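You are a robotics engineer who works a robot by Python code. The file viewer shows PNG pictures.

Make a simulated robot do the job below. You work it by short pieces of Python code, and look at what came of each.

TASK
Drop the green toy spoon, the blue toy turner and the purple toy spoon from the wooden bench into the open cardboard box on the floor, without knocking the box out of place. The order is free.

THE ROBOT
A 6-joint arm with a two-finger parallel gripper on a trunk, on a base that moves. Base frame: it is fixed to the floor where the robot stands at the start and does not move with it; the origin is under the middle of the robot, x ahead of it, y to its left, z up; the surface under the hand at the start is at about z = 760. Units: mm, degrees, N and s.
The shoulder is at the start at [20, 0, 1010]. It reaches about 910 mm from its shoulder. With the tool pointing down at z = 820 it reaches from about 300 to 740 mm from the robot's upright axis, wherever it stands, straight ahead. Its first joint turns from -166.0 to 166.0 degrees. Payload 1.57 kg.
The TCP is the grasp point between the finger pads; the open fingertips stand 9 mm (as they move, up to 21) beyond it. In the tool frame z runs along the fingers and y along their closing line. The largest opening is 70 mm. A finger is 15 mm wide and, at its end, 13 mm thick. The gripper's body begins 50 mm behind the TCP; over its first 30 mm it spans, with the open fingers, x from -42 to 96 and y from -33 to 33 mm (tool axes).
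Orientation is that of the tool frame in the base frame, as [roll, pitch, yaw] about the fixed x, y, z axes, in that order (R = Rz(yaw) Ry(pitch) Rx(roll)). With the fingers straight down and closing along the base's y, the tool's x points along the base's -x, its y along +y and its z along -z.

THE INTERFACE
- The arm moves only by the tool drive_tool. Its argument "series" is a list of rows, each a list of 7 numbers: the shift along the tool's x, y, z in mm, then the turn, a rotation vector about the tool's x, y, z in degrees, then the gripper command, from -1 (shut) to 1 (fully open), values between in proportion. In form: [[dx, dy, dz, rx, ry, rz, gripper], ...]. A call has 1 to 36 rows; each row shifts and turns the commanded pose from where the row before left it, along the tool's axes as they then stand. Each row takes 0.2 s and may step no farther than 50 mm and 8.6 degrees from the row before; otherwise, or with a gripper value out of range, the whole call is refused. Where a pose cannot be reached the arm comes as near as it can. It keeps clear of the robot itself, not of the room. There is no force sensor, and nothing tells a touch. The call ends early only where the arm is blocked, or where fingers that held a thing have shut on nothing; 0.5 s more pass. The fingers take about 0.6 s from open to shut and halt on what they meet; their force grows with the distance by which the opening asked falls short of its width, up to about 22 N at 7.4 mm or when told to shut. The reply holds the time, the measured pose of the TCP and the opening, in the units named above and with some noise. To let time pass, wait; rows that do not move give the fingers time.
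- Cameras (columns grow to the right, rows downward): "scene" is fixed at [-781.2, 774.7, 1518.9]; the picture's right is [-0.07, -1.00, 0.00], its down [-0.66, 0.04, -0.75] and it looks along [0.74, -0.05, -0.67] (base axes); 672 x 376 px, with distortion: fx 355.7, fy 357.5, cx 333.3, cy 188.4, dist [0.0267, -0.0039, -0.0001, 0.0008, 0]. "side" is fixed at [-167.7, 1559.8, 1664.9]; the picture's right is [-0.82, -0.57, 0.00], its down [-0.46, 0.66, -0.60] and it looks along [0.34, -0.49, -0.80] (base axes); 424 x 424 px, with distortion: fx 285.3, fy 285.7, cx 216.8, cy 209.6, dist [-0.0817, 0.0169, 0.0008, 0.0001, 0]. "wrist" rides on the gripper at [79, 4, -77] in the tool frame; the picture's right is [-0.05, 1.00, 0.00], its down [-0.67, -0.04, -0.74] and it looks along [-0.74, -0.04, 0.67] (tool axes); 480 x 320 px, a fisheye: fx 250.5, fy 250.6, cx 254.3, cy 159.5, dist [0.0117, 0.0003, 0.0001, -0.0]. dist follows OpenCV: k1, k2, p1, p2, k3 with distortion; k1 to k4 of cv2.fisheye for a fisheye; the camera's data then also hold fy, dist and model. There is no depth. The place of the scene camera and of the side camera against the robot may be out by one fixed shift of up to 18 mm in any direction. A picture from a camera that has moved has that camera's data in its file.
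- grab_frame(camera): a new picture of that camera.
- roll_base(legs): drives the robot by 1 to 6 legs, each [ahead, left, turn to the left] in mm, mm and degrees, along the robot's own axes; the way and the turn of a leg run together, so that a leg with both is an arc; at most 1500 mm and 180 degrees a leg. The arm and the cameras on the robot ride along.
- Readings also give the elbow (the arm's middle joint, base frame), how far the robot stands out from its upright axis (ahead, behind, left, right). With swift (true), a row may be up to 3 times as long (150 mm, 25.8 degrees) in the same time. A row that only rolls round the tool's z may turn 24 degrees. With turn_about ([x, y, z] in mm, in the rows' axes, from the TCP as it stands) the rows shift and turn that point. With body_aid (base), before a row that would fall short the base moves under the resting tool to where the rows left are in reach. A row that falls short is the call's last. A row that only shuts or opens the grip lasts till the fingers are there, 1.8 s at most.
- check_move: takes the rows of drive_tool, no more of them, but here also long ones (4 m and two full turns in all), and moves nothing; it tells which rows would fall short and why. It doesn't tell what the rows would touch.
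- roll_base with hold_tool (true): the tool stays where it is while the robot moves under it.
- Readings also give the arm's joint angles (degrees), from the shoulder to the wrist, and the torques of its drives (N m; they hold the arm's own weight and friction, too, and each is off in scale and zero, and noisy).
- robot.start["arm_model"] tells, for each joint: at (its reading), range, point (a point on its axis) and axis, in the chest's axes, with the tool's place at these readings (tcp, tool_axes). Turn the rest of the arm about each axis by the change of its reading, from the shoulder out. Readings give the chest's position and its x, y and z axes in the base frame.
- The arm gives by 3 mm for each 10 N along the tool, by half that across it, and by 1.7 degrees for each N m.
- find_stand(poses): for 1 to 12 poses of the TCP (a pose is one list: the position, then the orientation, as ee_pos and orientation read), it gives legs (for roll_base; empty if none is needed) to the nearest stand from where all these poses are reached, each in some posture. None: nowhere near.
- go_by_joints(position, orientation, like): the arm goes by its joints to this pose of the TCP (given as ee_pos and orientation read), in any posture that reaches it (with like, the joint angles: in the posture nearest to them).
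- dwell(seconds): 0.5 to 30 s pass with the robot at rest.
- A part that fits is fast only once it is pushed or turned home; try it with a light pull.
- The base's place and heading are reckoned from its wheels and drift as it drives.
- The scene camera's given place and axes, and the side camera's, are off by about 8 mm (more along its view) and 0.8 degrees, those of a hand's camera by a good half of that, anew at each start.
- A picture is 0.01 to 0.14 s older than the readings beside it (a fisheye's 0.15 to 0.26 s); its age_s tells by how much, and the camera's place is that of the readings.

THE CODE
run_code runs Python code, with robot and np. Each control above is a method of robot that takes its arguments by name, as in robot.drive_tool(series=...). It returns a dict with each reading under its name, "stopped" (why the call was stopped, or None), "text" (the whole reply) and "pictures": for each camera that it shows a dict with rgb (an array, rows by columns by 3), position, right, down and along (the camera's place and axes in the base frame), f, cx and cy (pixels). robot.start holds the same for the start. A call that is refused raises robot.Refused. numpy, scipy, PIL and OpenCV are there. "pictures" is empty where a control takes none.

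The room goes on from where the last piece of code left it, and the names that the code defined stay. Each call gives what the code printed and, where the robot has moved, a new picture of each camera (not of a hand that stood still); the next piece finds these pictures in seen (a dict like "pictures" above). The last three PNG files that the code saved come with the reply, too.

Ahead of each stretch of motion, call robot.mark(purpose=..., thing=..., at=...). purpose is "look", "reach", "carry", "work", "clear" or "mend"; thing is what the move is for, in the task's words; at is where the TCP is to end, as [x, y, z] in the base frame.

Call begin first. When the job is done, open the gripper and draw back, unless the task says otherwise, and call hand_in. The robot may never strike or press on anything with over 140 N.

Request:
begin()

```text
The code runs in /workdir/runs/start0.
t: 0.0
ee_pos: [307.2, 118.8, 1035.6]
orientation: [-179.9, 0.1, 180.0]
finger_gap: 69.3
joint angles: [-22.3, -9.1, 0.0, 128.9, 0.0, 60.3, 22.3]
joint torques: [-0.1, -7.17, -0.42, -8.12, -0.13, 0.08, 0.02]
elbow: [2.1, -6.9, 1371.8]
robot x, y, heading: [-3.4, -3.5, 0.3]
stands out: [362.0, 326.0, 285.0, 285.0]
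chest position: [1.2, 1.2, 1008.6]
chest axes: [[1.0, 0.0, -0.0006], [0.0, 1.0, -0.001], [0.0006, 0.001, 1.0]]
at 0 s; pictures: scene, wrist, side
```

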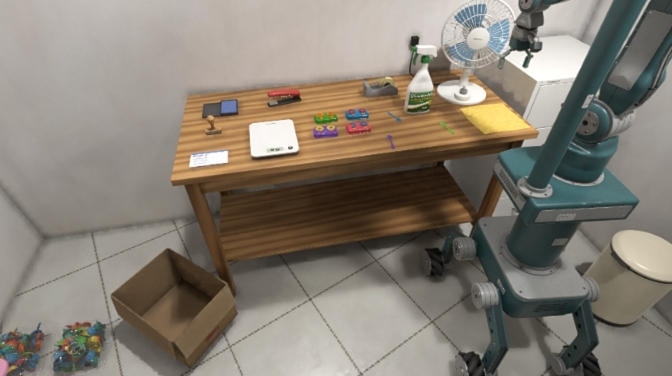

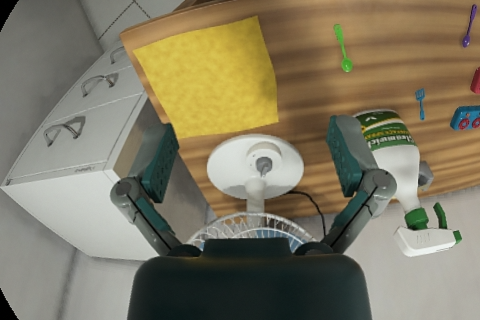

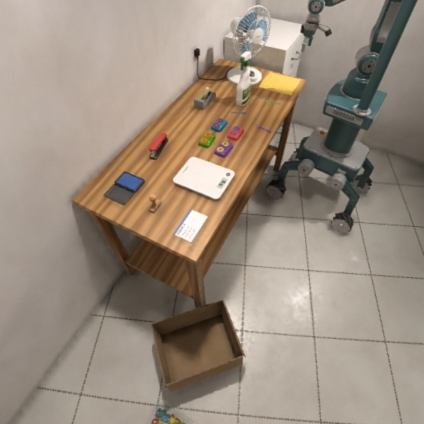

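```python
import cv2, os
from PIL import Image
s=robot.start
for k,v in s.items():
    if k!='pictures': print(k, v)
for c,p in s['pictures'].items():
    print(c, {k:(v if k!='rgb' else v.shape) for k,v in p.items()})
def save(rgb,name,box=None,scale=3):
    im=Image.fromarray(np.asarray(rgb).astype(np.uint8))
    if box: im=im.crop(box)
    im=im.resize((int(im.width*scale),int(im.height*scale)),Image.BICUBIC)
    im.save(name)
save(s['pictures']['scene']['rgb'],'a.png',None,2.5)
save(s['pictures']['side']['rgb'],'b.png',None,3)
save(s['pictures']['wrist']['rgb'],'c.png',None,3)
```

```text
stopped None
text t: 0.0
ee_pos: [307.2, 118.8, 1035.6]
orientation: [-179.9, 0.1, 180.0]
finger_gap: 69.3
joint angles: [-22.3, -9.1, 0.0, 128.9, 0.0, 60.3, 22.3]
joint torques: [-0.1, -7.17, -0.42, -8.12, -0.13, 0.08, 0.02]
elbow: [2.1, -6.9, 1371.8]
robot x, y, heading: [-3.4, -3.5, 0.3]
stands out: [362.0, 326.0, 285.0, 285.0]
chest position: [1.2, 1.2, 1008.6]
chest axes: [[1.0, 0.0, -0.0006], [0.0, 1.0, -0.001], [0.0006, 0.001, 1.0]]
t 0.0
ee_pos [307.2, 118.8, 1035.6]
orientation [-179.9, 0.1, 180.0]
finger_gap 69.3
joint angles [-22.3, -9.1, 0.0, 128.9, 0.0, 60.3, 22.3]
joint torques [-0.1, -7.17, -0.42, -8.12, -0.13, 0.08, 0.02]
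elbow [2.1, -6.9, 1371.8]
robot x, y, heading [-3.4, -3.5, 0.3]
stands out [362.0, 326.0, 285.0, 285.0]
chest position [1.2, 1.2, 1008.6]
chest axes [[1.0, 0.0, -0.0006], [0.0, 1.0, -0.001], [0.0006, 0.001, 1.0]]
arm_model {'at': [-22.32, -9.11, 0.0, 128.86, 0.0, 60.26, 22.32], 'range': [[-164.0, 164.0], [-84.0, 118.0], [0.0, 0.0], [2.0, 147.0], [-164.0, 164.0], [-115.0, 115.0], [-172.0, 172.0]], 'point': [[19.5, -0.8, -166.4], [19.4, -1.0, 1.1], [3.5, -7.7, 108.4], [0.9, -8.9, 364.7], [110.3, 36.0, 341.0], [305.8, 116.4, 220.5], [305.9, 116.5, 150.5]], 'axis': [[0.0006, 0.001, -1.0], [-0.3798, 0.9251, 0.0007], [0.0, 0.0, 0.0], [-0.3798, 0.9251, 0.0007], [0.8035, 0.3303, -0.4953], [-0.3798, 0.9251, 0.0007], [0.0005, 0.0009, -1.0]], 'slides': [False, False, False, False, False, False, False], 'tcp': [305.9, 116.6, 29.4], 'tool_axes': [[-1.0, -0.0001, -0.0005], [-0.0001, 1.0, 0.0009], [0.0005, 0.0009, -1.0]]}
scene {'position': array([-781.2,  774.7, 1518.9]), 'right': array([-0.0659, -0.9978,  0.    ]), 'down': array([-0.6642,  0.0439, -0.7463]), 'along': array([ 0.7446, -0.0492, -0.6656]), 'f': 355.7, 'cx': 333.3, 'cy': 188.4, 'fy': 357.5, 'dist': array([ 0.0267, -0.0039, -0.0001,  0.0008,  0.    ]), 'model': 'radial', 'age_s': 0.081, 'rgb': (376, 672, 3)}
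wrist {'position': array([ 227.2,  121.4, 1112.6]), 'right': array([ 0.0529,  0.9986, -0.0028]), 'down': array([ 0.6673, -0.0334,  0.744 ]), 'along': array([ 0.7429, -0.0413, -0.6681]), 'f': 250.5, 'cx': 254.3, 'cy': 159.5, 'fy': 250.6, 'dist': array([ 0.0117,  0.0003,  0.0001, -0.    ]), 'model': 'fisheye', 'age_s': 0.186, 'rgb': (320, 480, 3)}
side {'position': array([-167.7, 1559.8, 1664.9]), 'right': array([-0.8189, -0.5739,  0.    ]), 'down': array([-0.4612,  0.6581, -0.5952]), 'along': array([ 0.3416, -0.4874, -0.8036]), 'f': 285.3, 'cx': 216.8, 'cy': 209.6, 'fy': 285.7, 'dist': array([-0.0817,  0.0169,  0.0008,  0.0001,  0.    ]), 'model': 'radial', 'age_s': 0.091, 'rgb': (424, 424, 3)}
at 0 s; pictures: a.png, b.png, c.png
```

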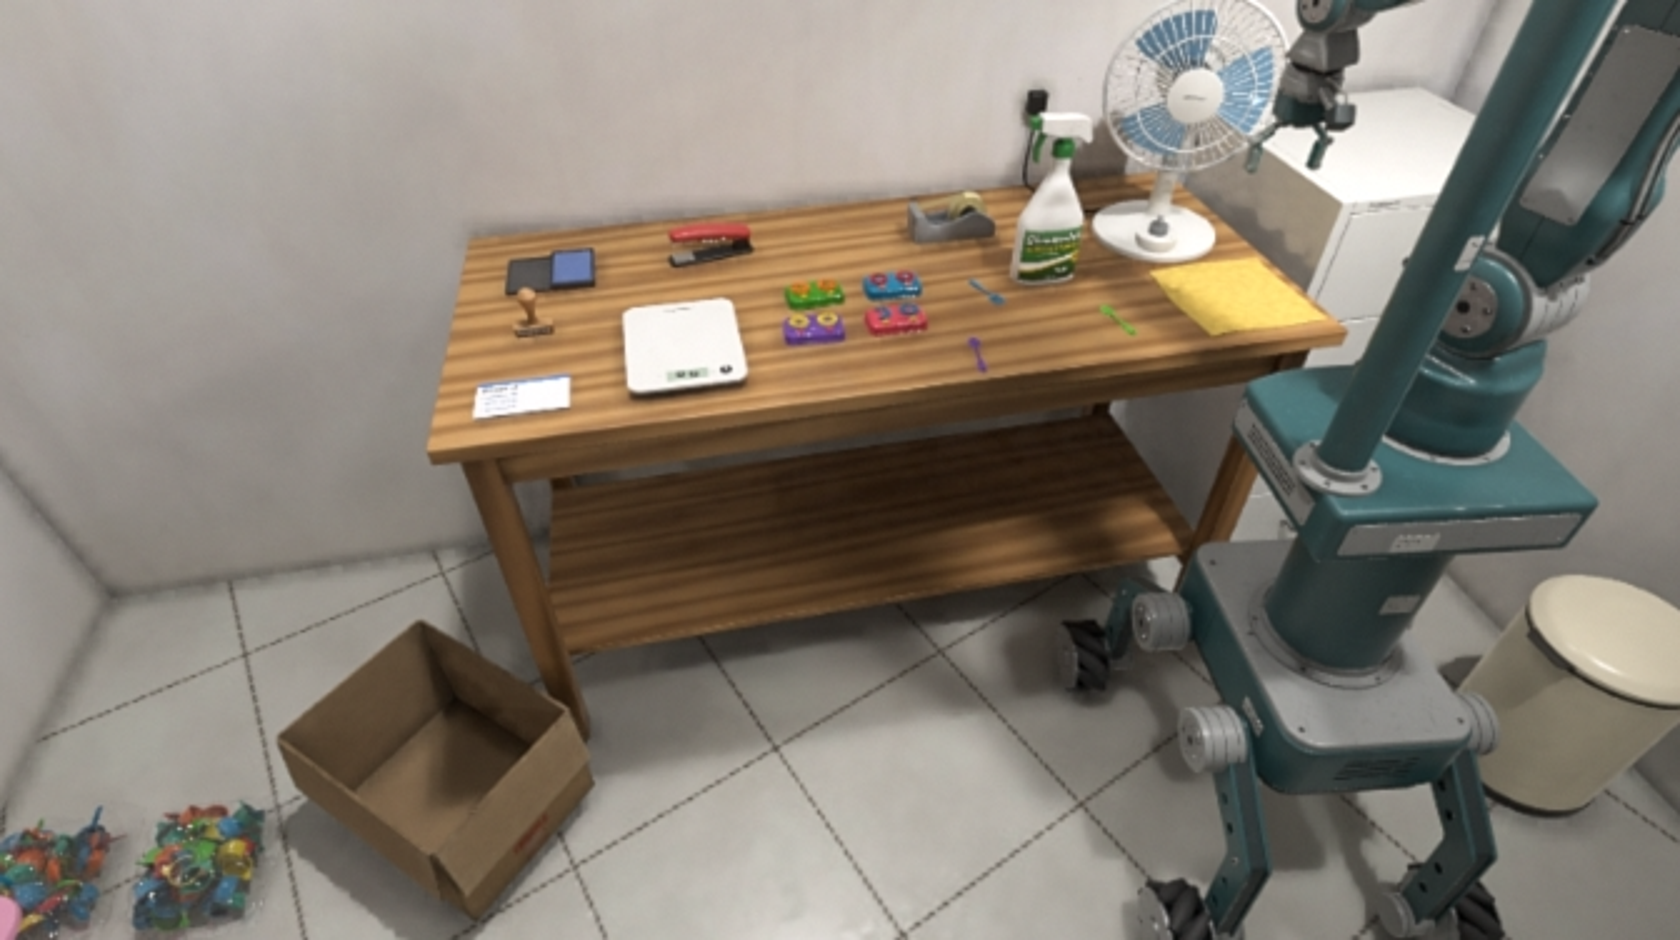

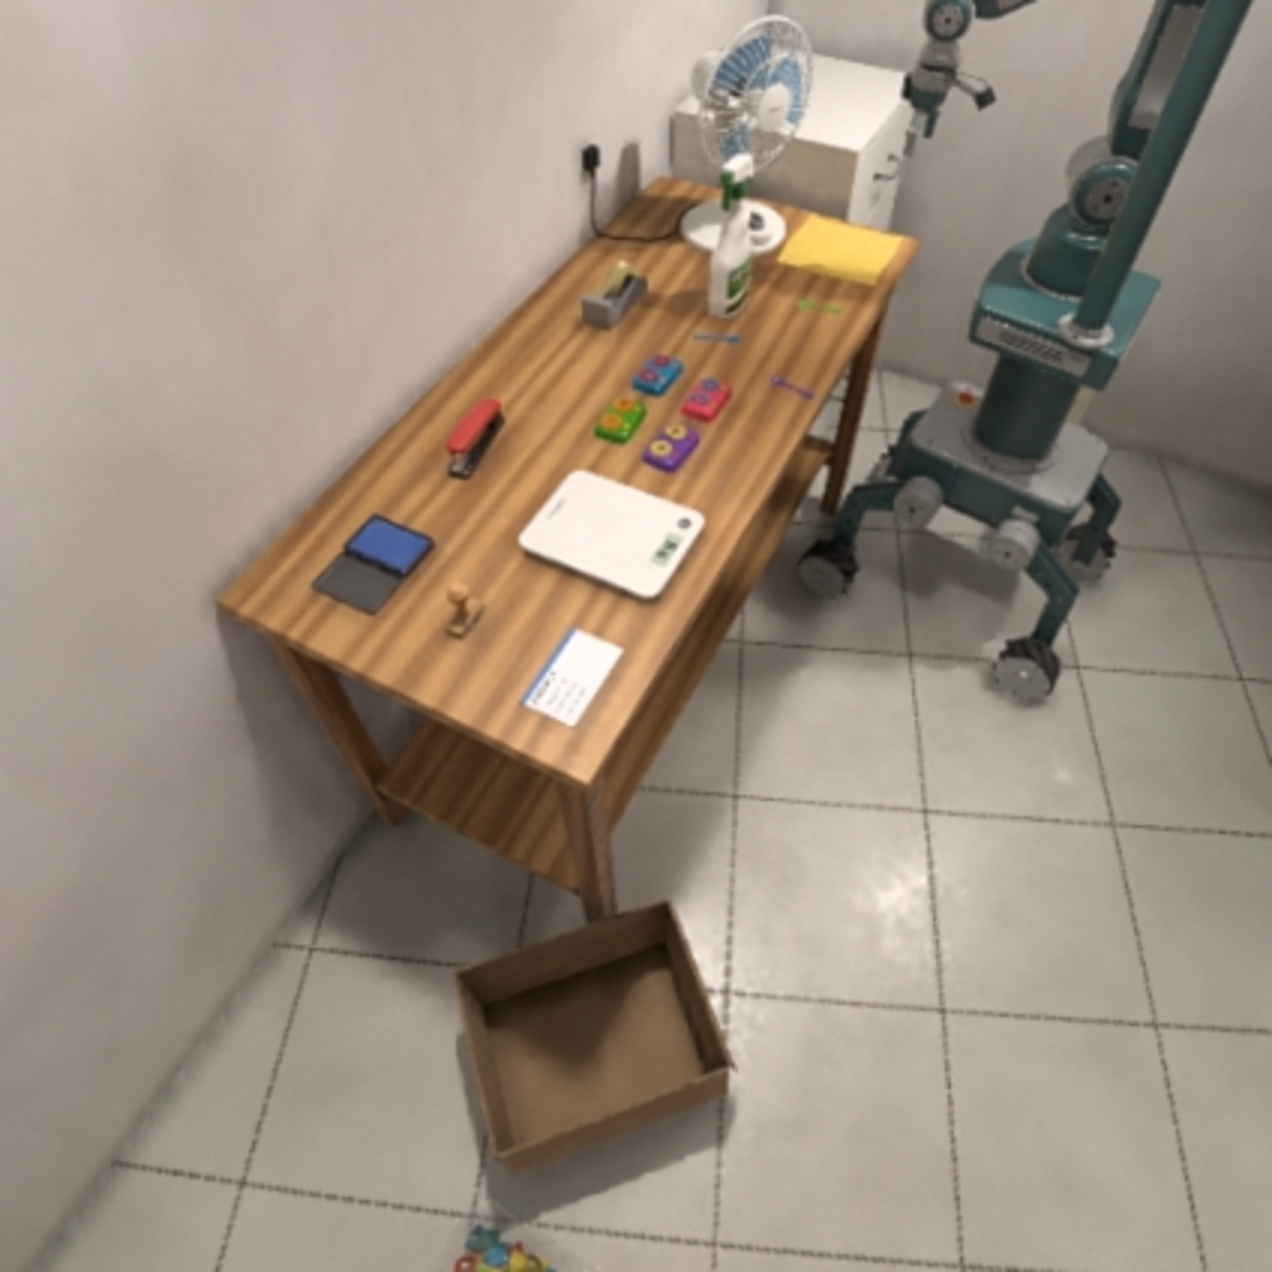

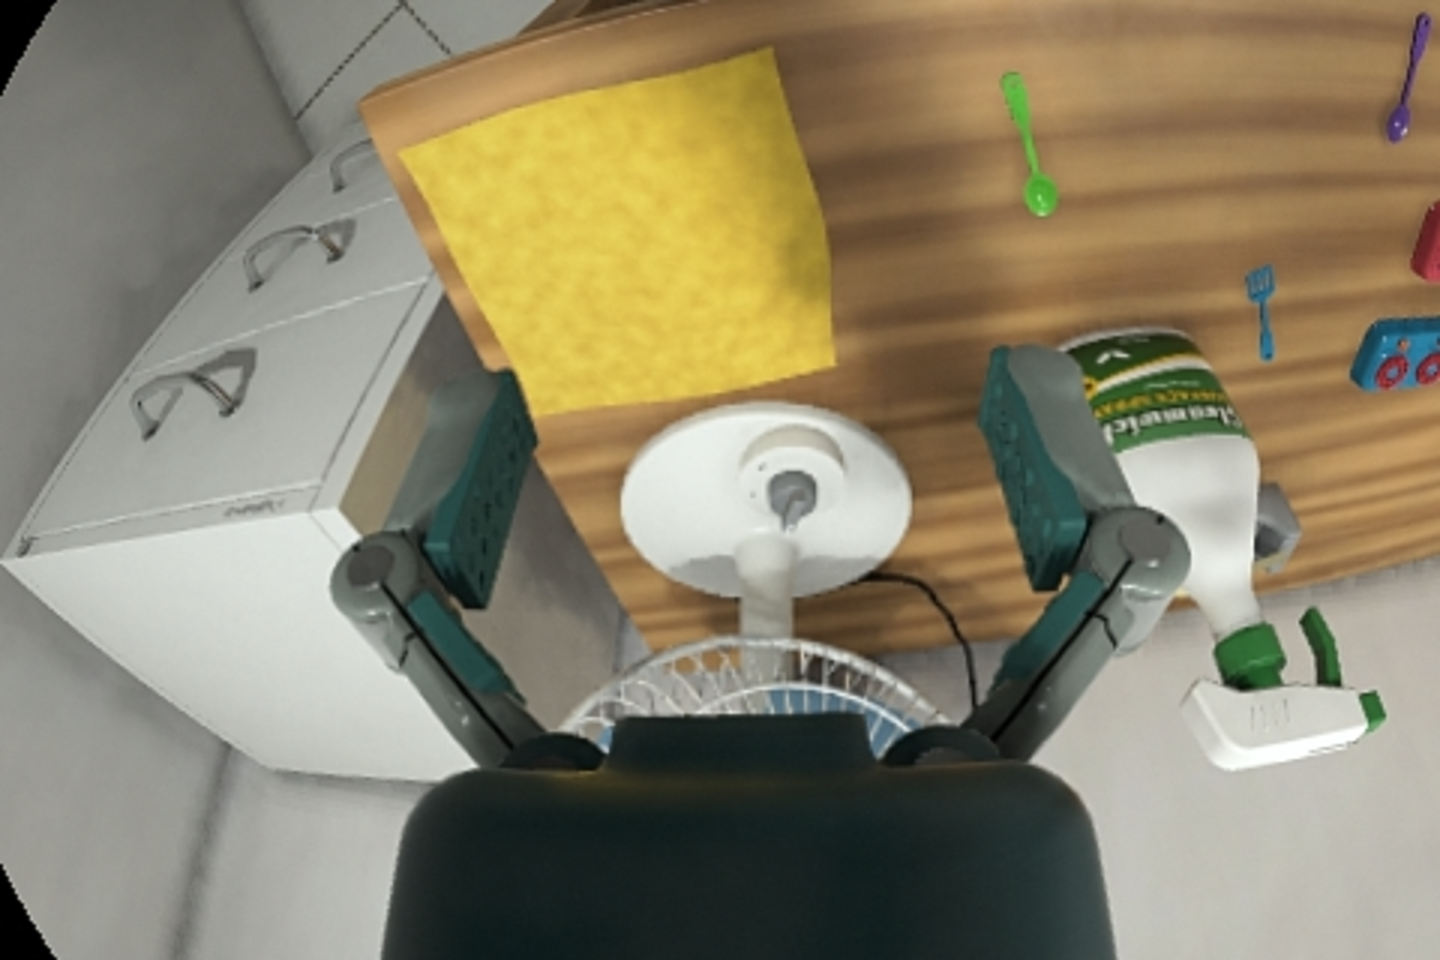

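```python
from scipy.spatial.transform import Rotation as Rot
def K(p): return np.array([[p['f'],0,p['cx']],[0,p['fy'],p['cy']],[0,0,1.]])
def Rc(p): return np.array([p['right'],p['down'],p['along']]).T
def ray(p,uv):
    uv=np.array(uv,float).reshape(-1,1,2)
    if p['model']=='fisheye': n=cv2.fisheye.undistortPoints(uv,K(p),np.array(p['dist'],float).reshape(4,1))
    else: n=cv2.undistortPoints(uv,K(p),np.array(p['dist'],float))
    n=n.reshape(-1,2)
    d=np.c_[n,np.ones(len(n))]@Rc(p).T
    return d/np.linalg.norm(d,axis=1,keepdims=True)
def onz(p,uv,z):
    d=ray(p,uv); o=np.array(p['position'])
    return o+d*((z-o[2])/d[:,2])[:,None]
def proj(p,X):
    X=np.array(X,float).reshape(-1,3)
    c=(X-np.array(p['position']))@Rc(p)
    if p['model']=='fisheye': uv,_=cv2.fisheye.projectPoints(c.reshape(-1,1,3),np.zeros(3),np.zeros(3),K(p),np.array(p['dist'],float).reshape(4,1))
    else: uv,_=cv2.projectPoints(c.reshape(-1,1,3),np.zeros(3),np.zeros(3),K(p),np.array(p['dist'],float))
    return uv.reshape(-1,2)
def tri(obs):
    A=np.zeros((3,3));b=np.zeros(3)
    for p,uv in obs:
        d=ray(p,uv)[0];M=np.eye(3)-np.outer(d,d);A+=M;b+=M@np.array(p['position'])
    X=np.linalg.solve(A,b)
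    return X,[np.round(proj(p,X)[0]-uv,1) for p,uv in obs]
np.set_printoptions(precision=1,suppress=True)
P0=s['pictures']
def avg(cam,n=6):
    fr=[robot.grab_frame(camera=cam)['pictures'][cam] for i in range(n)]
    p=dict(fr[-1]); p['rgb']=np.mean([f['rgb'].astype(float) for f in fr],axis=0)
    return p
S0=avg('scene',8);D0=avg('side',8);W0=avg('wrist',8)
print(W0['position'],W0['along'])
save(S0['rgb'],'a.png',(360,70,500,170),10)
save(D0['rgb'],'b.png',(210,75,310,150),12)
save(W0['rgb'],'c.png',(320,0,480,140),8)
```

```text
[ 227.2  121.4 1112.6] [ 0.7 -0.  -0.7]
at 0 s; pictures: a.png, b.png, c.png
```

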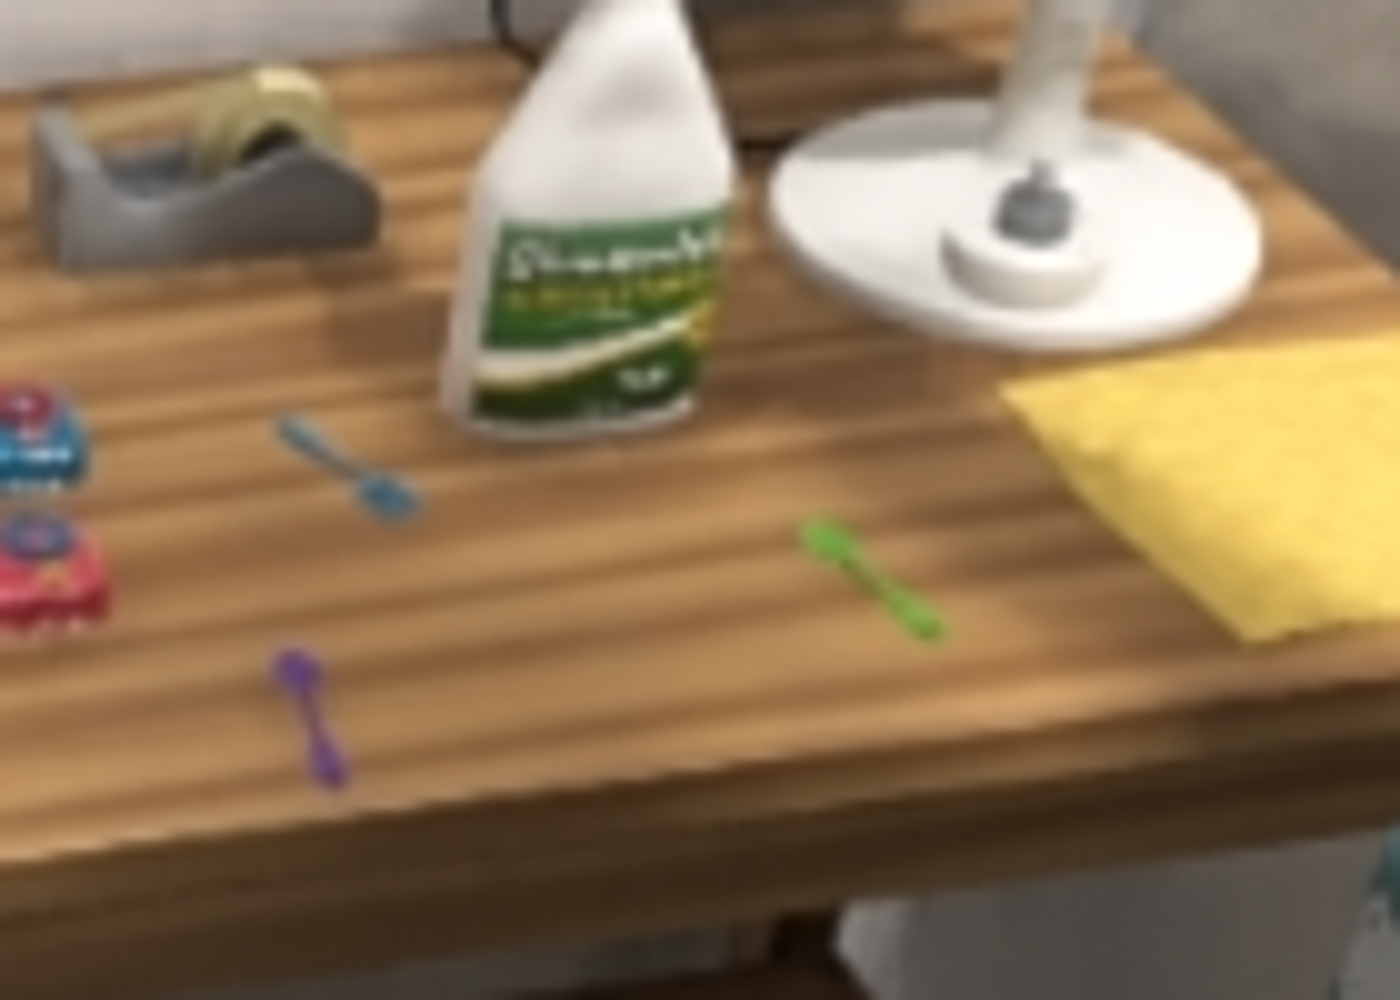

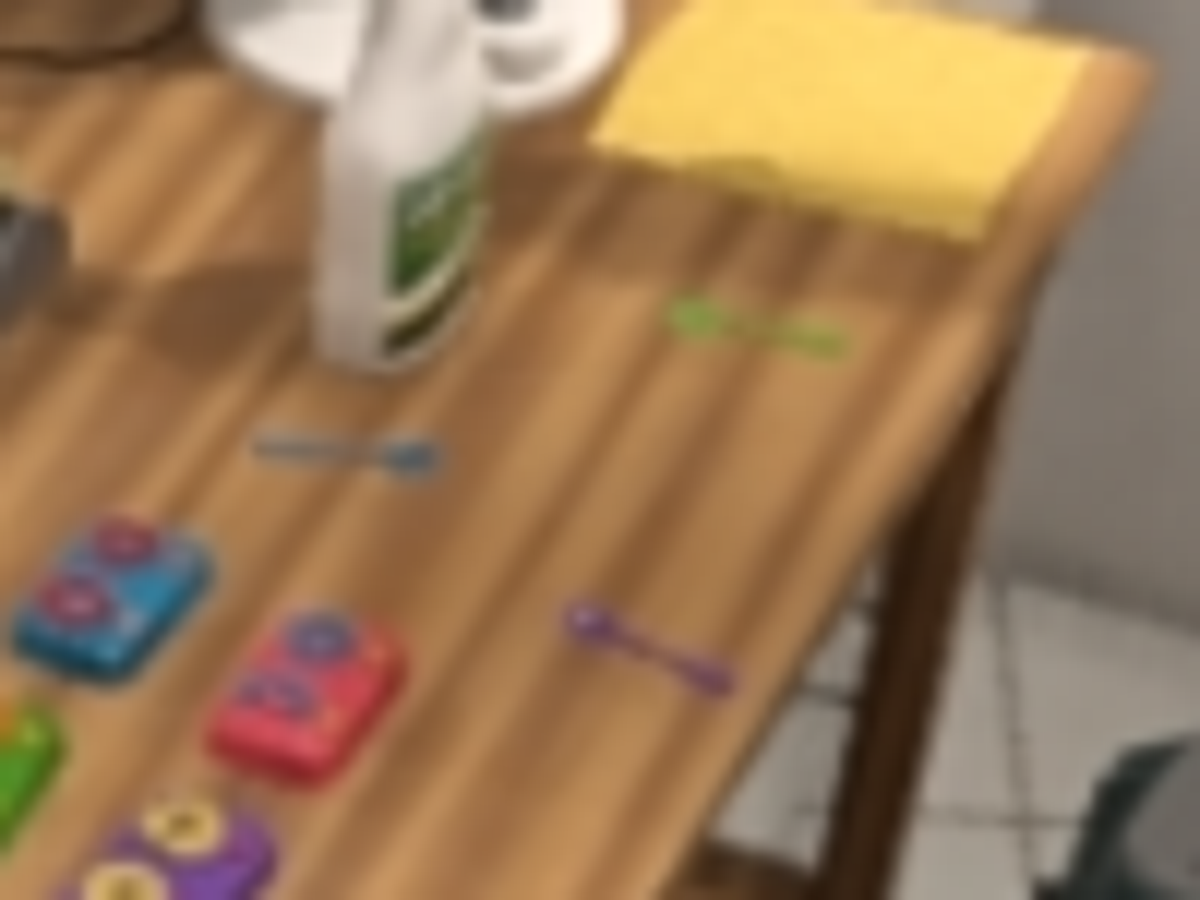

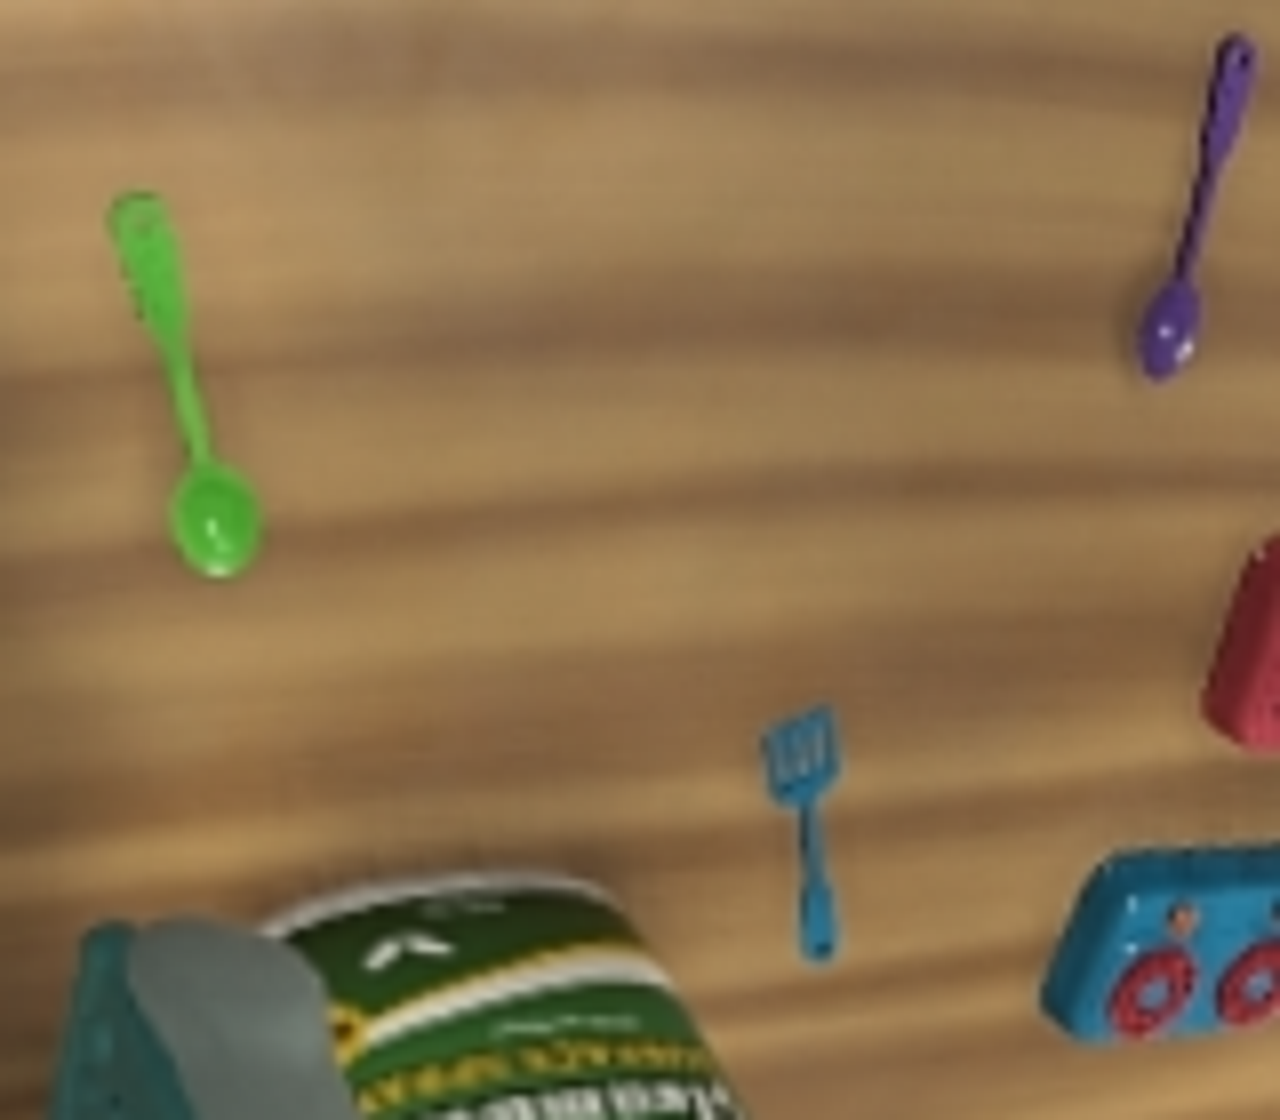

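```python
def px(X,Y,box,sc): return np.array([box[0]+X/sc-0.5,box[1]+Y/sc-0.5])
a=lambda X,Y:px(X,Y,(360,70),10); b=lambda X,Y:px(X,Y,(210,75),12); c=lambda X,Y:px(X,Y,(320,0),8)
A=lambda X,Y:px(X,Y,(0,0),2.5); B=lambda X,Y:px(X,Y,(0,0),3)
pts={'g_bowl':(a(825,540),b(693,316),c(216,520)),
'g_end':(a(940,640),b(848,346),c(135,195)),
'p_bowl':(a(297,670),b(590,622),c(1168,332)),
'p_end':(a(335,788),b(735,686),c(1240,35)),
'b_head':(a(388,497),b(412,457),c(802,757)),
'b_end':(a(280,423),b(252,445),c(820,962)),
'cloth1':(a(1000,387),b(590,143),B(836,364)),
'cloth2':(a(1250,643),b(980,240),B(773,47)),
'cloth3':(A(1328,318),b(1097,46),B(399,153)),
'corner':(A(1346,327),b(1158,62),B(360,101)),
}
for k,(u,v,w) in pts.items():
    print(k, tri([(S0,u),(D0,v),(W0,w)]), '\n   z760', onz(S0,u,762),onz(D0,v,762),onz(W0,w,762), 'SD', tri([(S0,u),(D0,v)])[0])
pts2={'FL':(A(428,449),B(590,783)),'BL':(A(470,239),B(218,600)),'BR':(A(1165,172),B(660,177)),
'box1':(A(420,620),B(457,970)),'box2':(A(568,709),B(668,902)),'box3':(A(433,855),B(729,1068)),'box4':(A(278,740),B(497,1158))}
for k,(u,v) in pts2.items(): print(k,tri([(S0,u),(D0,v)]))
save(S0['rgb'],'a.png',(90,230,260,376),8)
save(D0['rgb'],'b.png',(135,285,260,410),10)
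```

```text
g_bowl (array([404.1, 259.2, 773.8]), [array([2.3, 0. ]), array([0.2, 1.5]), array([3.6, 5.2])]) 
   z760 [[423.6 260.1 762. ]] [[419.4 229.7 762. ]] [[401.1 256.4 762. ]] SD [401.6 268.  781.7]
g_end (array([337.3, 234.6, 771.7]), [array([ 2.3, -0.4]), array([0.1, 1.3]), array([3.6, 4. ])]) 
   z760 [[349.7 237.2 762. ]] [[349.1 208.8 762. ]] [[334.6 231.7 762. ]] SD [335.  242.8 778.2]
p_bowl (array([332.7, 481.6, 770.8]), [array([2.3, 0. ]), array([-0.1,  1.6]), array([2.8, 4. ])]) 
   z760 [[346.6 486.7 762. ]] [[343.8 459.3 762. ]] [[329.3 480.4 762. ]] SD [328.7 489.3 780. ]
p_end (array([263.7, 479.6, 767.1]), [array([ 2.5, -0.3]), array([0.1, 1.8]), array([2.9, 4.2])]) 
   z760 [[269.5 486.9 762. ]] [[273.2 461.3 762. ]] [[258.9 475.2 762. ]] SD [261.3 486.8 775.2]
b_head (array([456.1, 421.8, 767.8]), [array([2.1, 0.3]), array([-0. ,  1.6]), array([2.5, 4.3])]) 
   z760 [[468.3 427.  762. ]] [[467.4 402.2 762. ]] [[450.7 416.7 762. ]] SD [451.5 430.  777.7]
b_end (array([518.7, 454.8, 767.1]), [array([1.9, 0.2]), array([-0.1,  1.6]), array([2.1, 3.9])]) 
   z760 [[530.  460.2 762. ]] [[530.5 435.8 762. ]] [[512.5 449.2 762. ]] SD [513.4 462.4 777.1]
cloth1 (array([518.2, 152.5, 772. ]), [array([1.8, 0.2]), array([0.3, 1.3]), array([2.7, 4.8])]) 
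   z760 [[537.7 151.3 762. ]] [[534.5 124.6 762. ]] [[515.  148.2 762. ]] SD [516.6 160.  779. ]
cloth2 (array([323.6, 123.4, 776.3]), [array([ 2. , -0.9]), array([0.3, 1.2]), array([3.2, 3.4])]) 
   z760 [[339.3 120.5 762. ]] [[338.7  89.4 762. ]] [[322.5 119.3 762. ]] SD [324.2 128.  778.9]
cloth3 (array([348.4, -60.6, 785.6]), [array([ 1.6, -1.4]), array([0.3, 1.2]), array([2.2, 1.8])]) 
   z760 [[375.1 -76.5 762. ]] [[ 369.9 -116.4  762. ]] [[353.4 -76.7 762. ]] SD [350.5 -59.5 785.4]
corner (array([318.5, -72.2, 785.2]), [array([ 1.3, -0.8]), array([0.6, 0.7]), array([2.9, 2.4])]) 
   z760 [[348.2 -91.6 762. ]] [[ 337.6 -120.8  762. ]] [[320.1 -89.6 762. ]] SD [322.4 -72.5 783.6]
FL (array([ 141.5, 1240.8,  770.5]), [array([ 1. , -1.2]), array([0.3, 1.4])])
BL (array([ 715.6, 1320.1,  775.6]), [array([ 0.6, -1.1]), array([0.2, 1.3])])
BR (array([902.7,   1.6, 778. ]), [array([ 0.4, -0.8]), array([-0. ,  0.6])])
box1 (array([ 291.5, 1444.1,  258.2]), [array([ 1.3, -1.4]), array([0.3, 1.7])])
box2 (array([  83.1, 1154. ,  257.4]), [array([ 0.5, -0.6]), array([0.1, 0.6])])
box3 (array([-138.7, 1311.7,  244.8]), [array([ 1.1, -1.2]), array([0.3, 1.2])])
box4 (array([  70.4, 1609. ,  242.9]), [array([ 1.3, -1.1]), array([0.3, 1.4])])
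at 0 s; pictures: a.png, b.png
```

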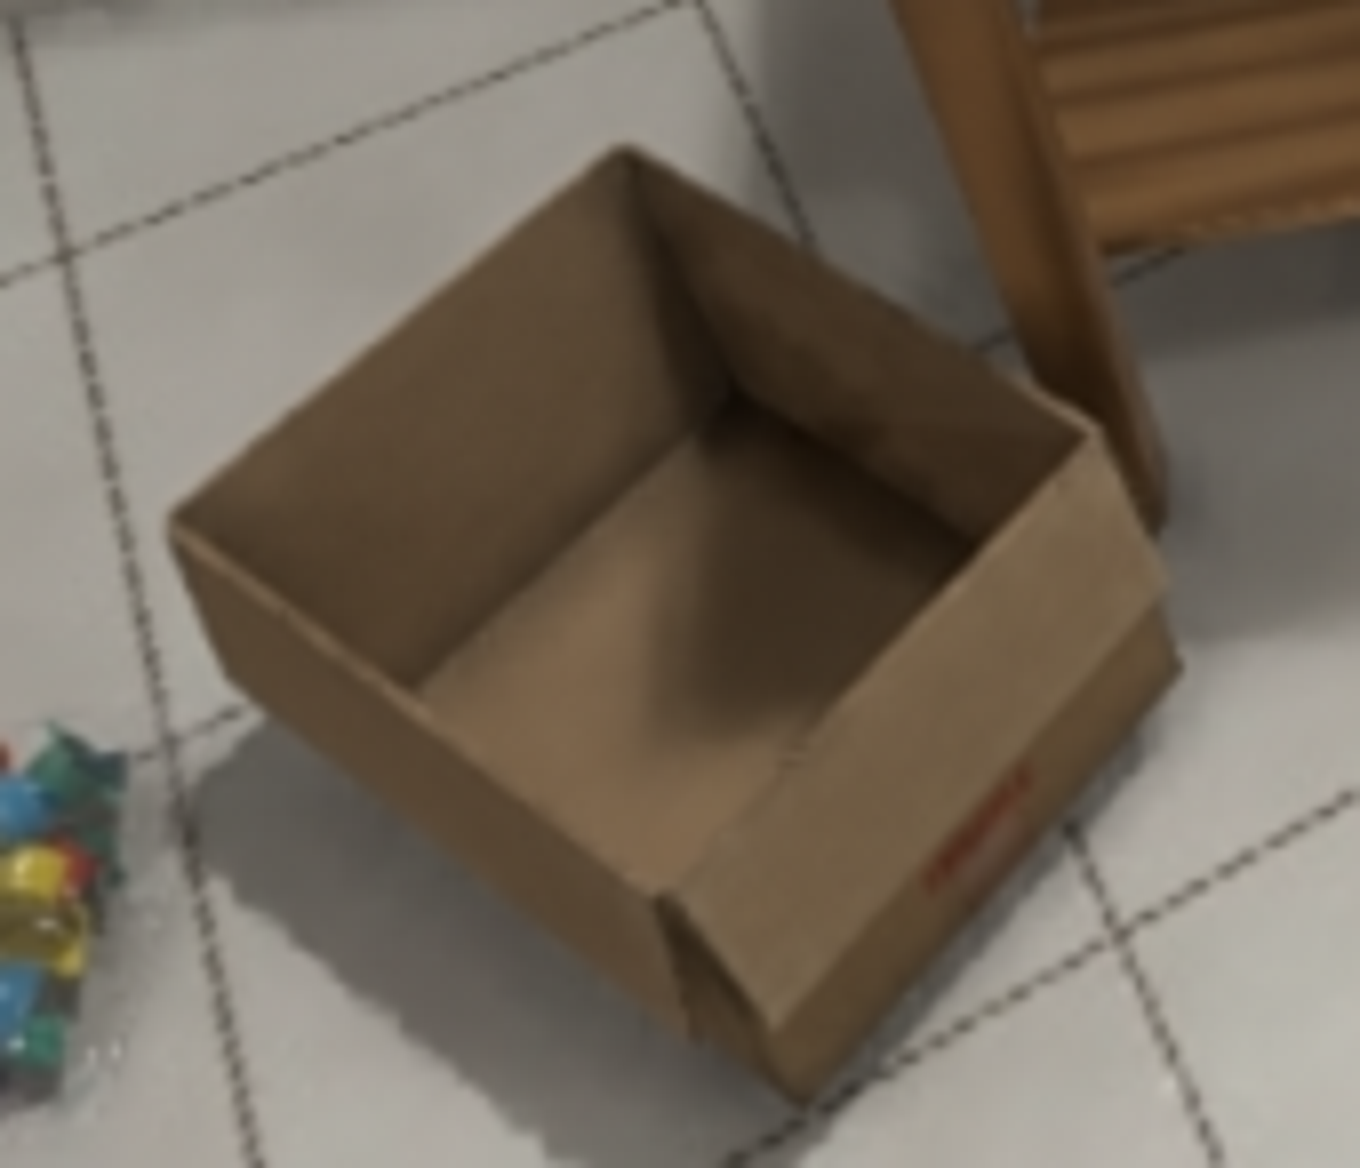

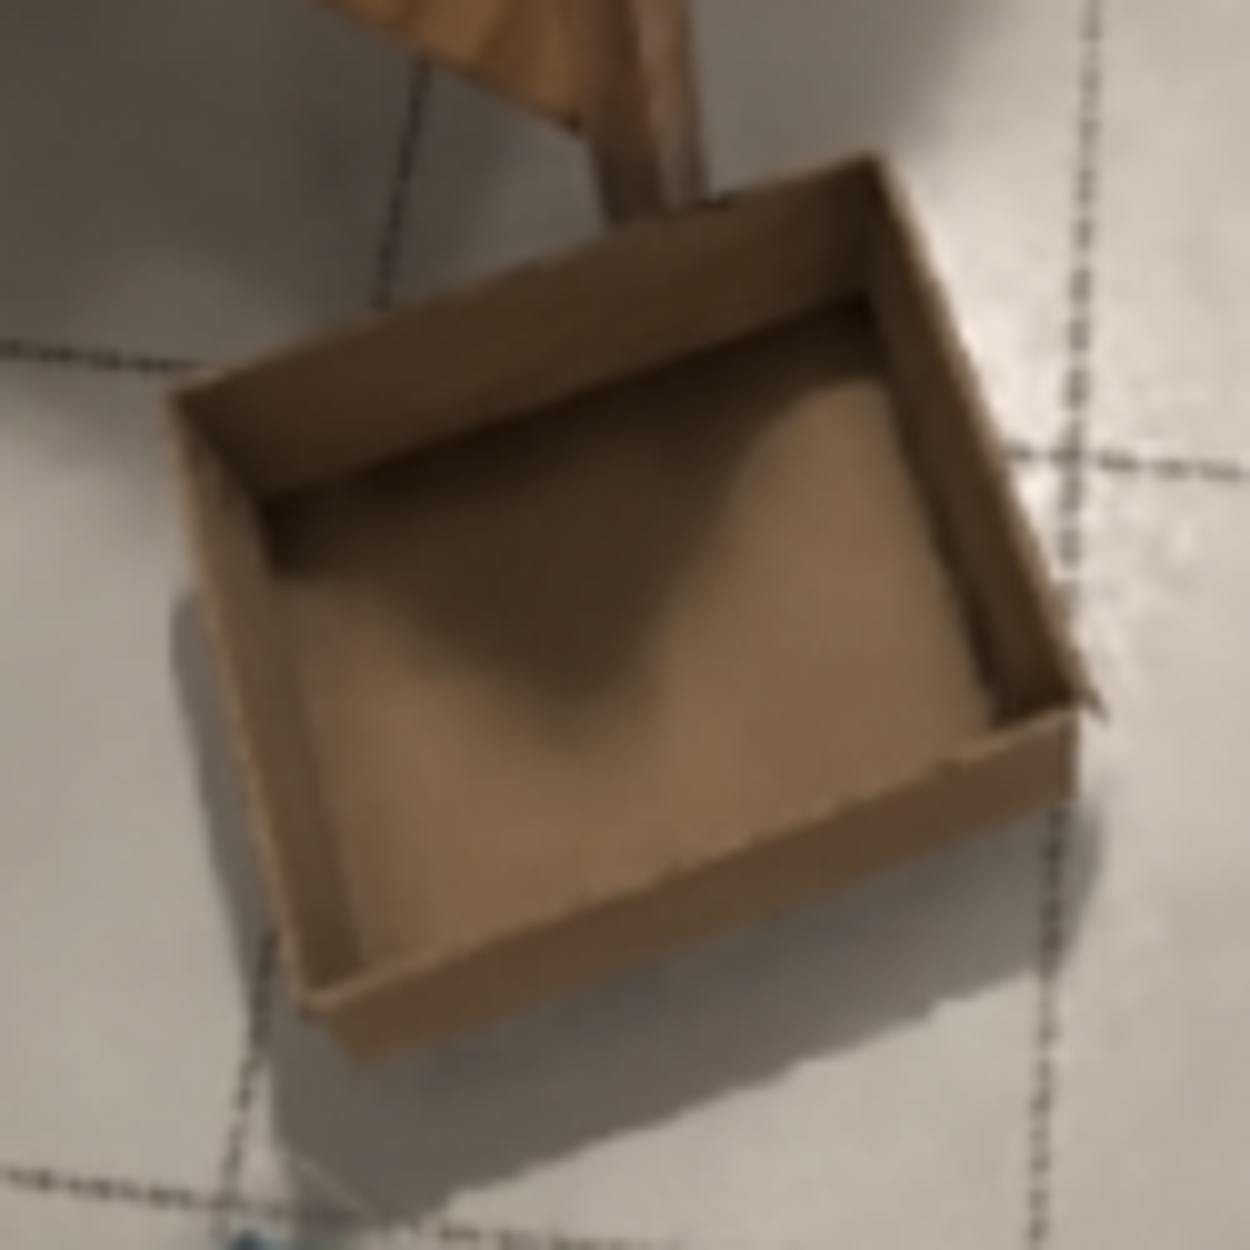

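```python
def gam(rgb,g=0.6): return 255*(np.asarray(rgb)/255.)**g
save(gam(S0['rgb']),'a.png',(400,130,672,376),5)
save(gam(D0['rgb']),'b.png',(250,70,400,250),7)
save(gam(S0['rgb']),'c.png',(160,160,320,330),7)
```

```text
at 0 s; pictures: a.png, b.png, c.png
```

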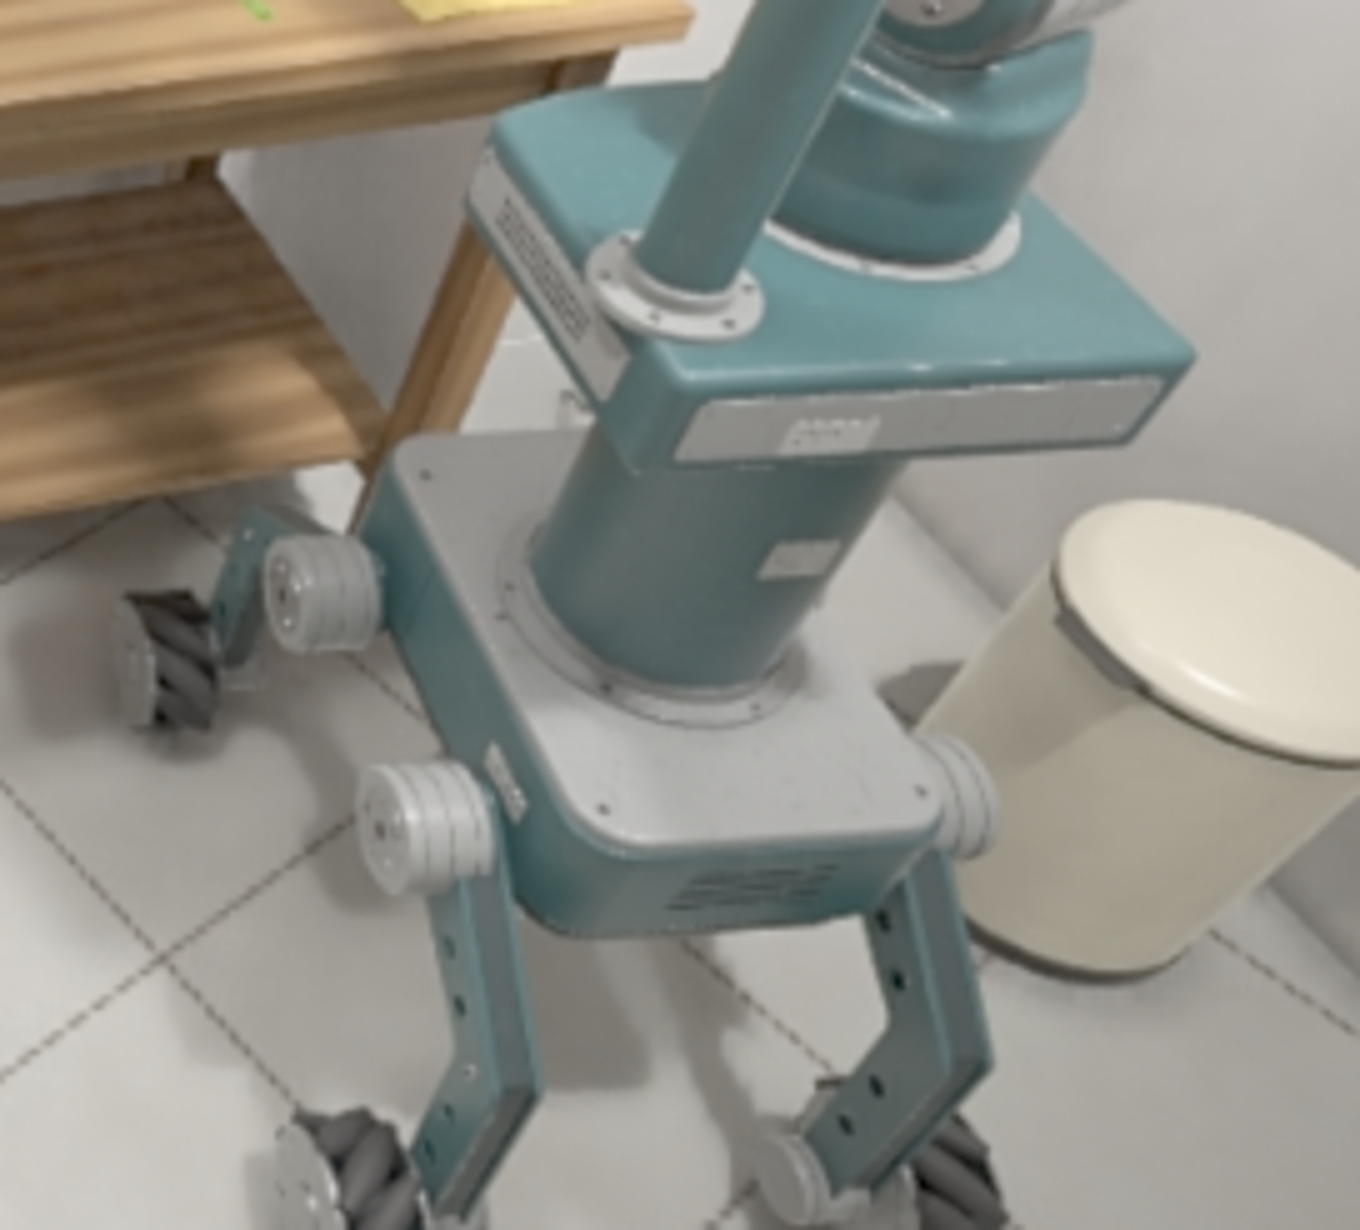

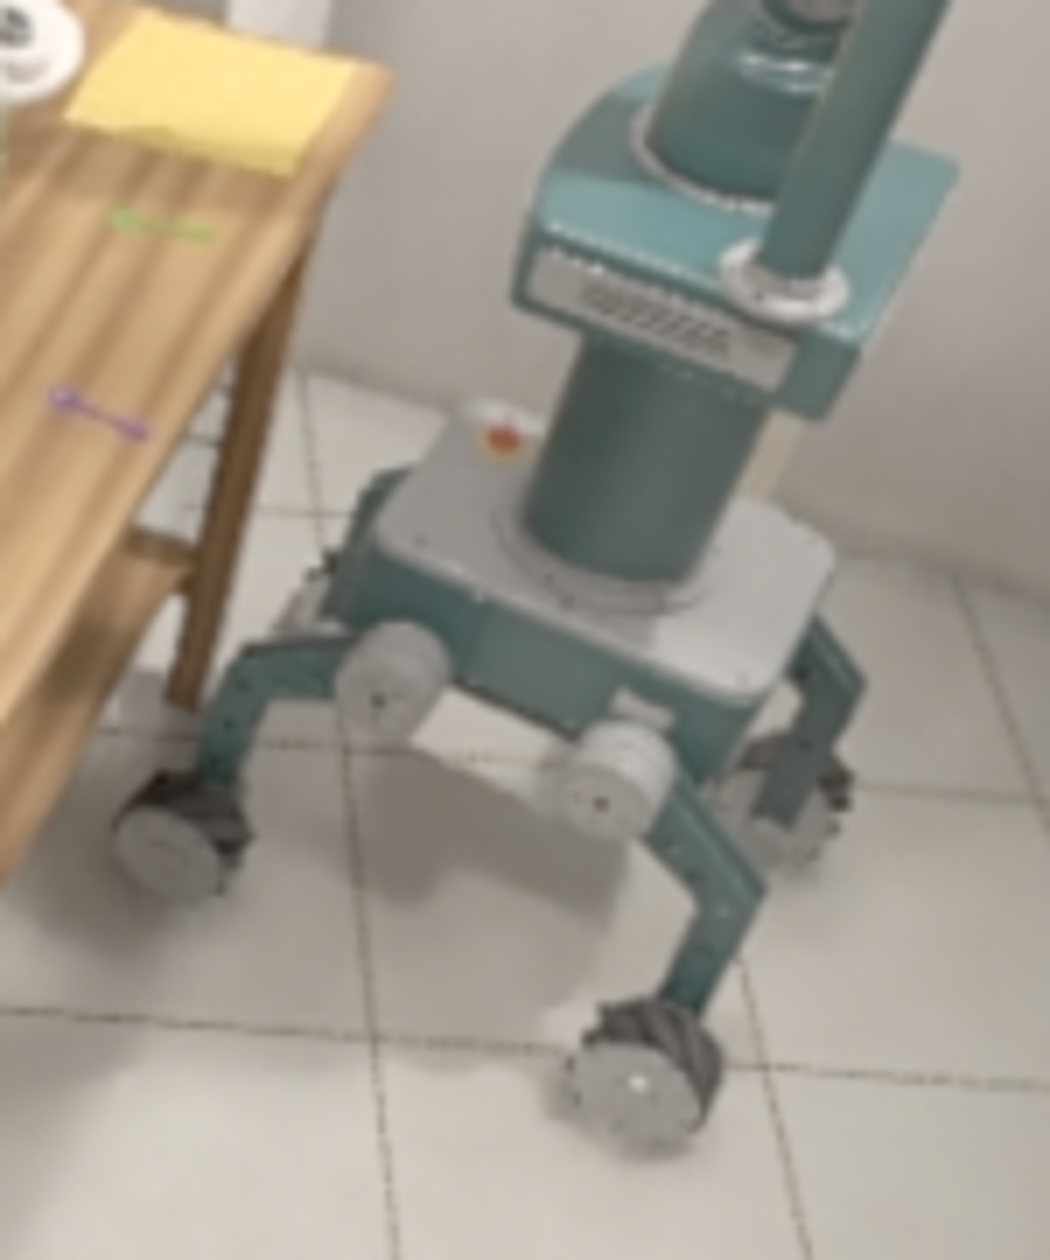

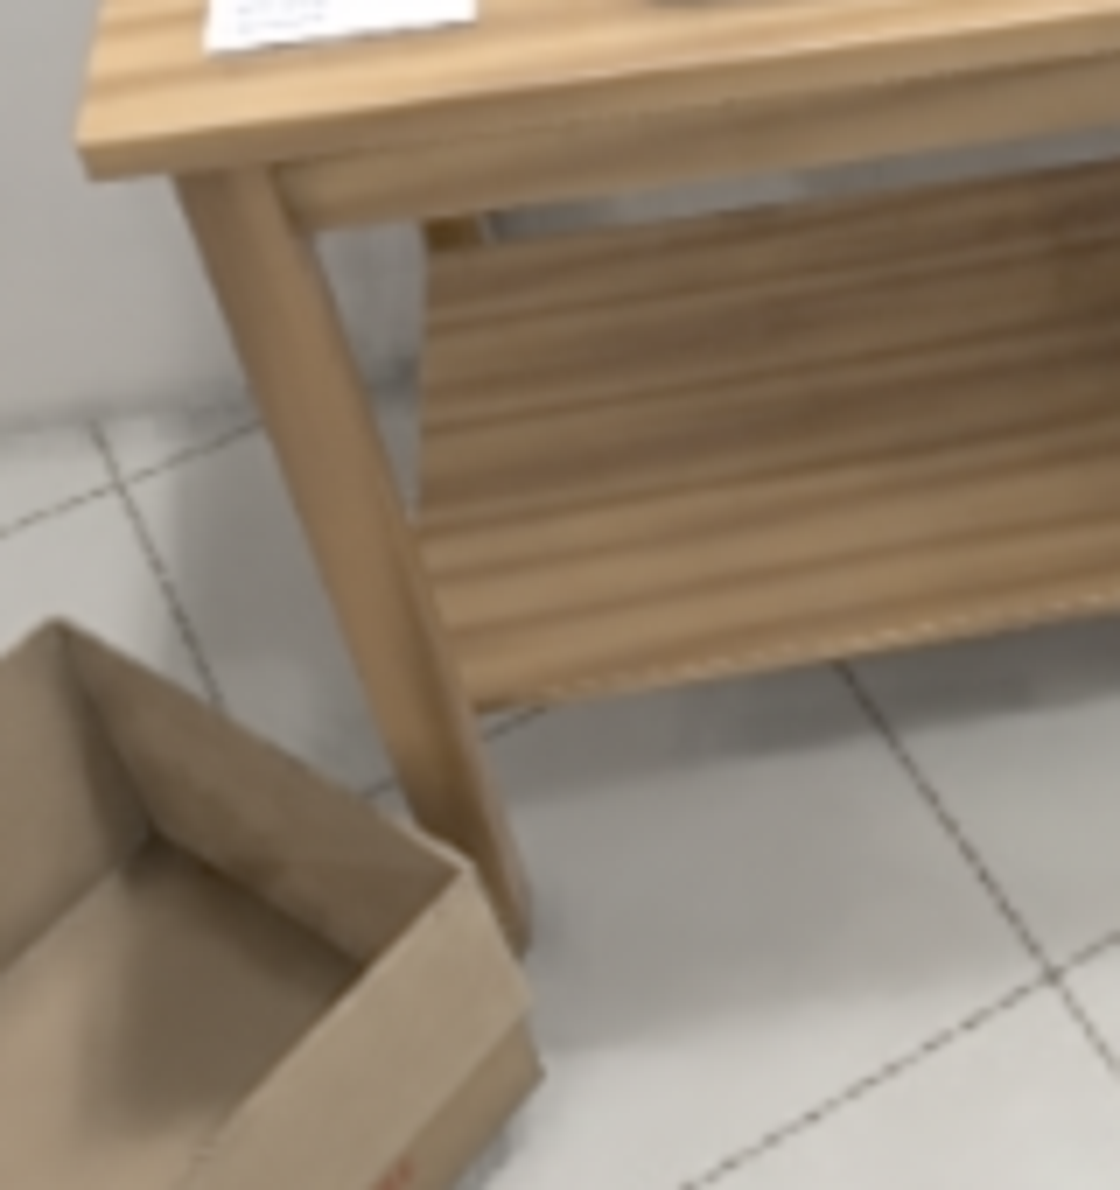

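```python
from scipy.optimize import least_squares
a2=lambda X,Y:px(X,Y,(400,130),5); b2=lambda X,Y:px(X,Y,(250,70),7); c2=lambda X,Y:px(X,Y,(160,160),7)
a3=lambda X,Y:px(X,Y,(90,230),8); b3=lambda X,Y:px(X,Y,(135,285),10)
def adj(p,d):
    q=dict(p); R=Rot.from_rotvec(np.radians(d[3:6])).as_matrix()@Rc(p)
    q['position']=np.array(p['position'])+d[:3]; q['right'],q['down'],q['along']=R.T
    return q
obs={}
for k,(u,v,w) in pts.items(): obs[k]=([u,v,w],'t')
for k in ['FL','BL','BR']: obs[k]=([*pts2[k],None],'t')
obs['box1']=([a3(622,146),b3(172,397),None],'b');obs['box2']=([a3(1094,430),b3(877,153),None],'b')
obs['box3']=([a3(662,895),b3(1080,708),None],'b');obs['box4']=([a3(170,522),b3(305,1005),None],'b')
obs['hubF']=([a2(128,668),b2(165,860),None],'hF');obs['hubR']=([a2(292,1195),b2(635,1092),None],'hR')
obs['hipF']=([a2(284,596),b2(377,700),None],'');obs['hipR']=([a2(381,830),b2(601,802),None],'')
obs['scrF']=([a2(426,474),b2(421,540),None],'');obs['scrR']=([a2(603,808),b2(744,677),None],'')
# floor crossings
fl=[A(776,748),A(941,650),A(1083,805),A(574,868),A(903,935),A(245,655)]
for u in fl:
    X=onz(S0,u,0); print(X, (proj(D0,X)+.5)*3)
```

```text
[[142.5 825.4   0. ]] [[731.1 803.1]]
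[[347.7 476.5   0. ]] [[735.5 647.2]]
[[ -6.4 274.8   0. ]] [[906.6 660.2]]
[[ -60.5 1173.1    0. ]] [[ 724.3 1001.6]]
[[-205.1  626.     0. ]] [[921.2 817.7]]
[[ 434.2 1917.7   -0. ]] [[ 237.3 1195.1]]
at 0 s; pictures: none, as the robot has not moved
```

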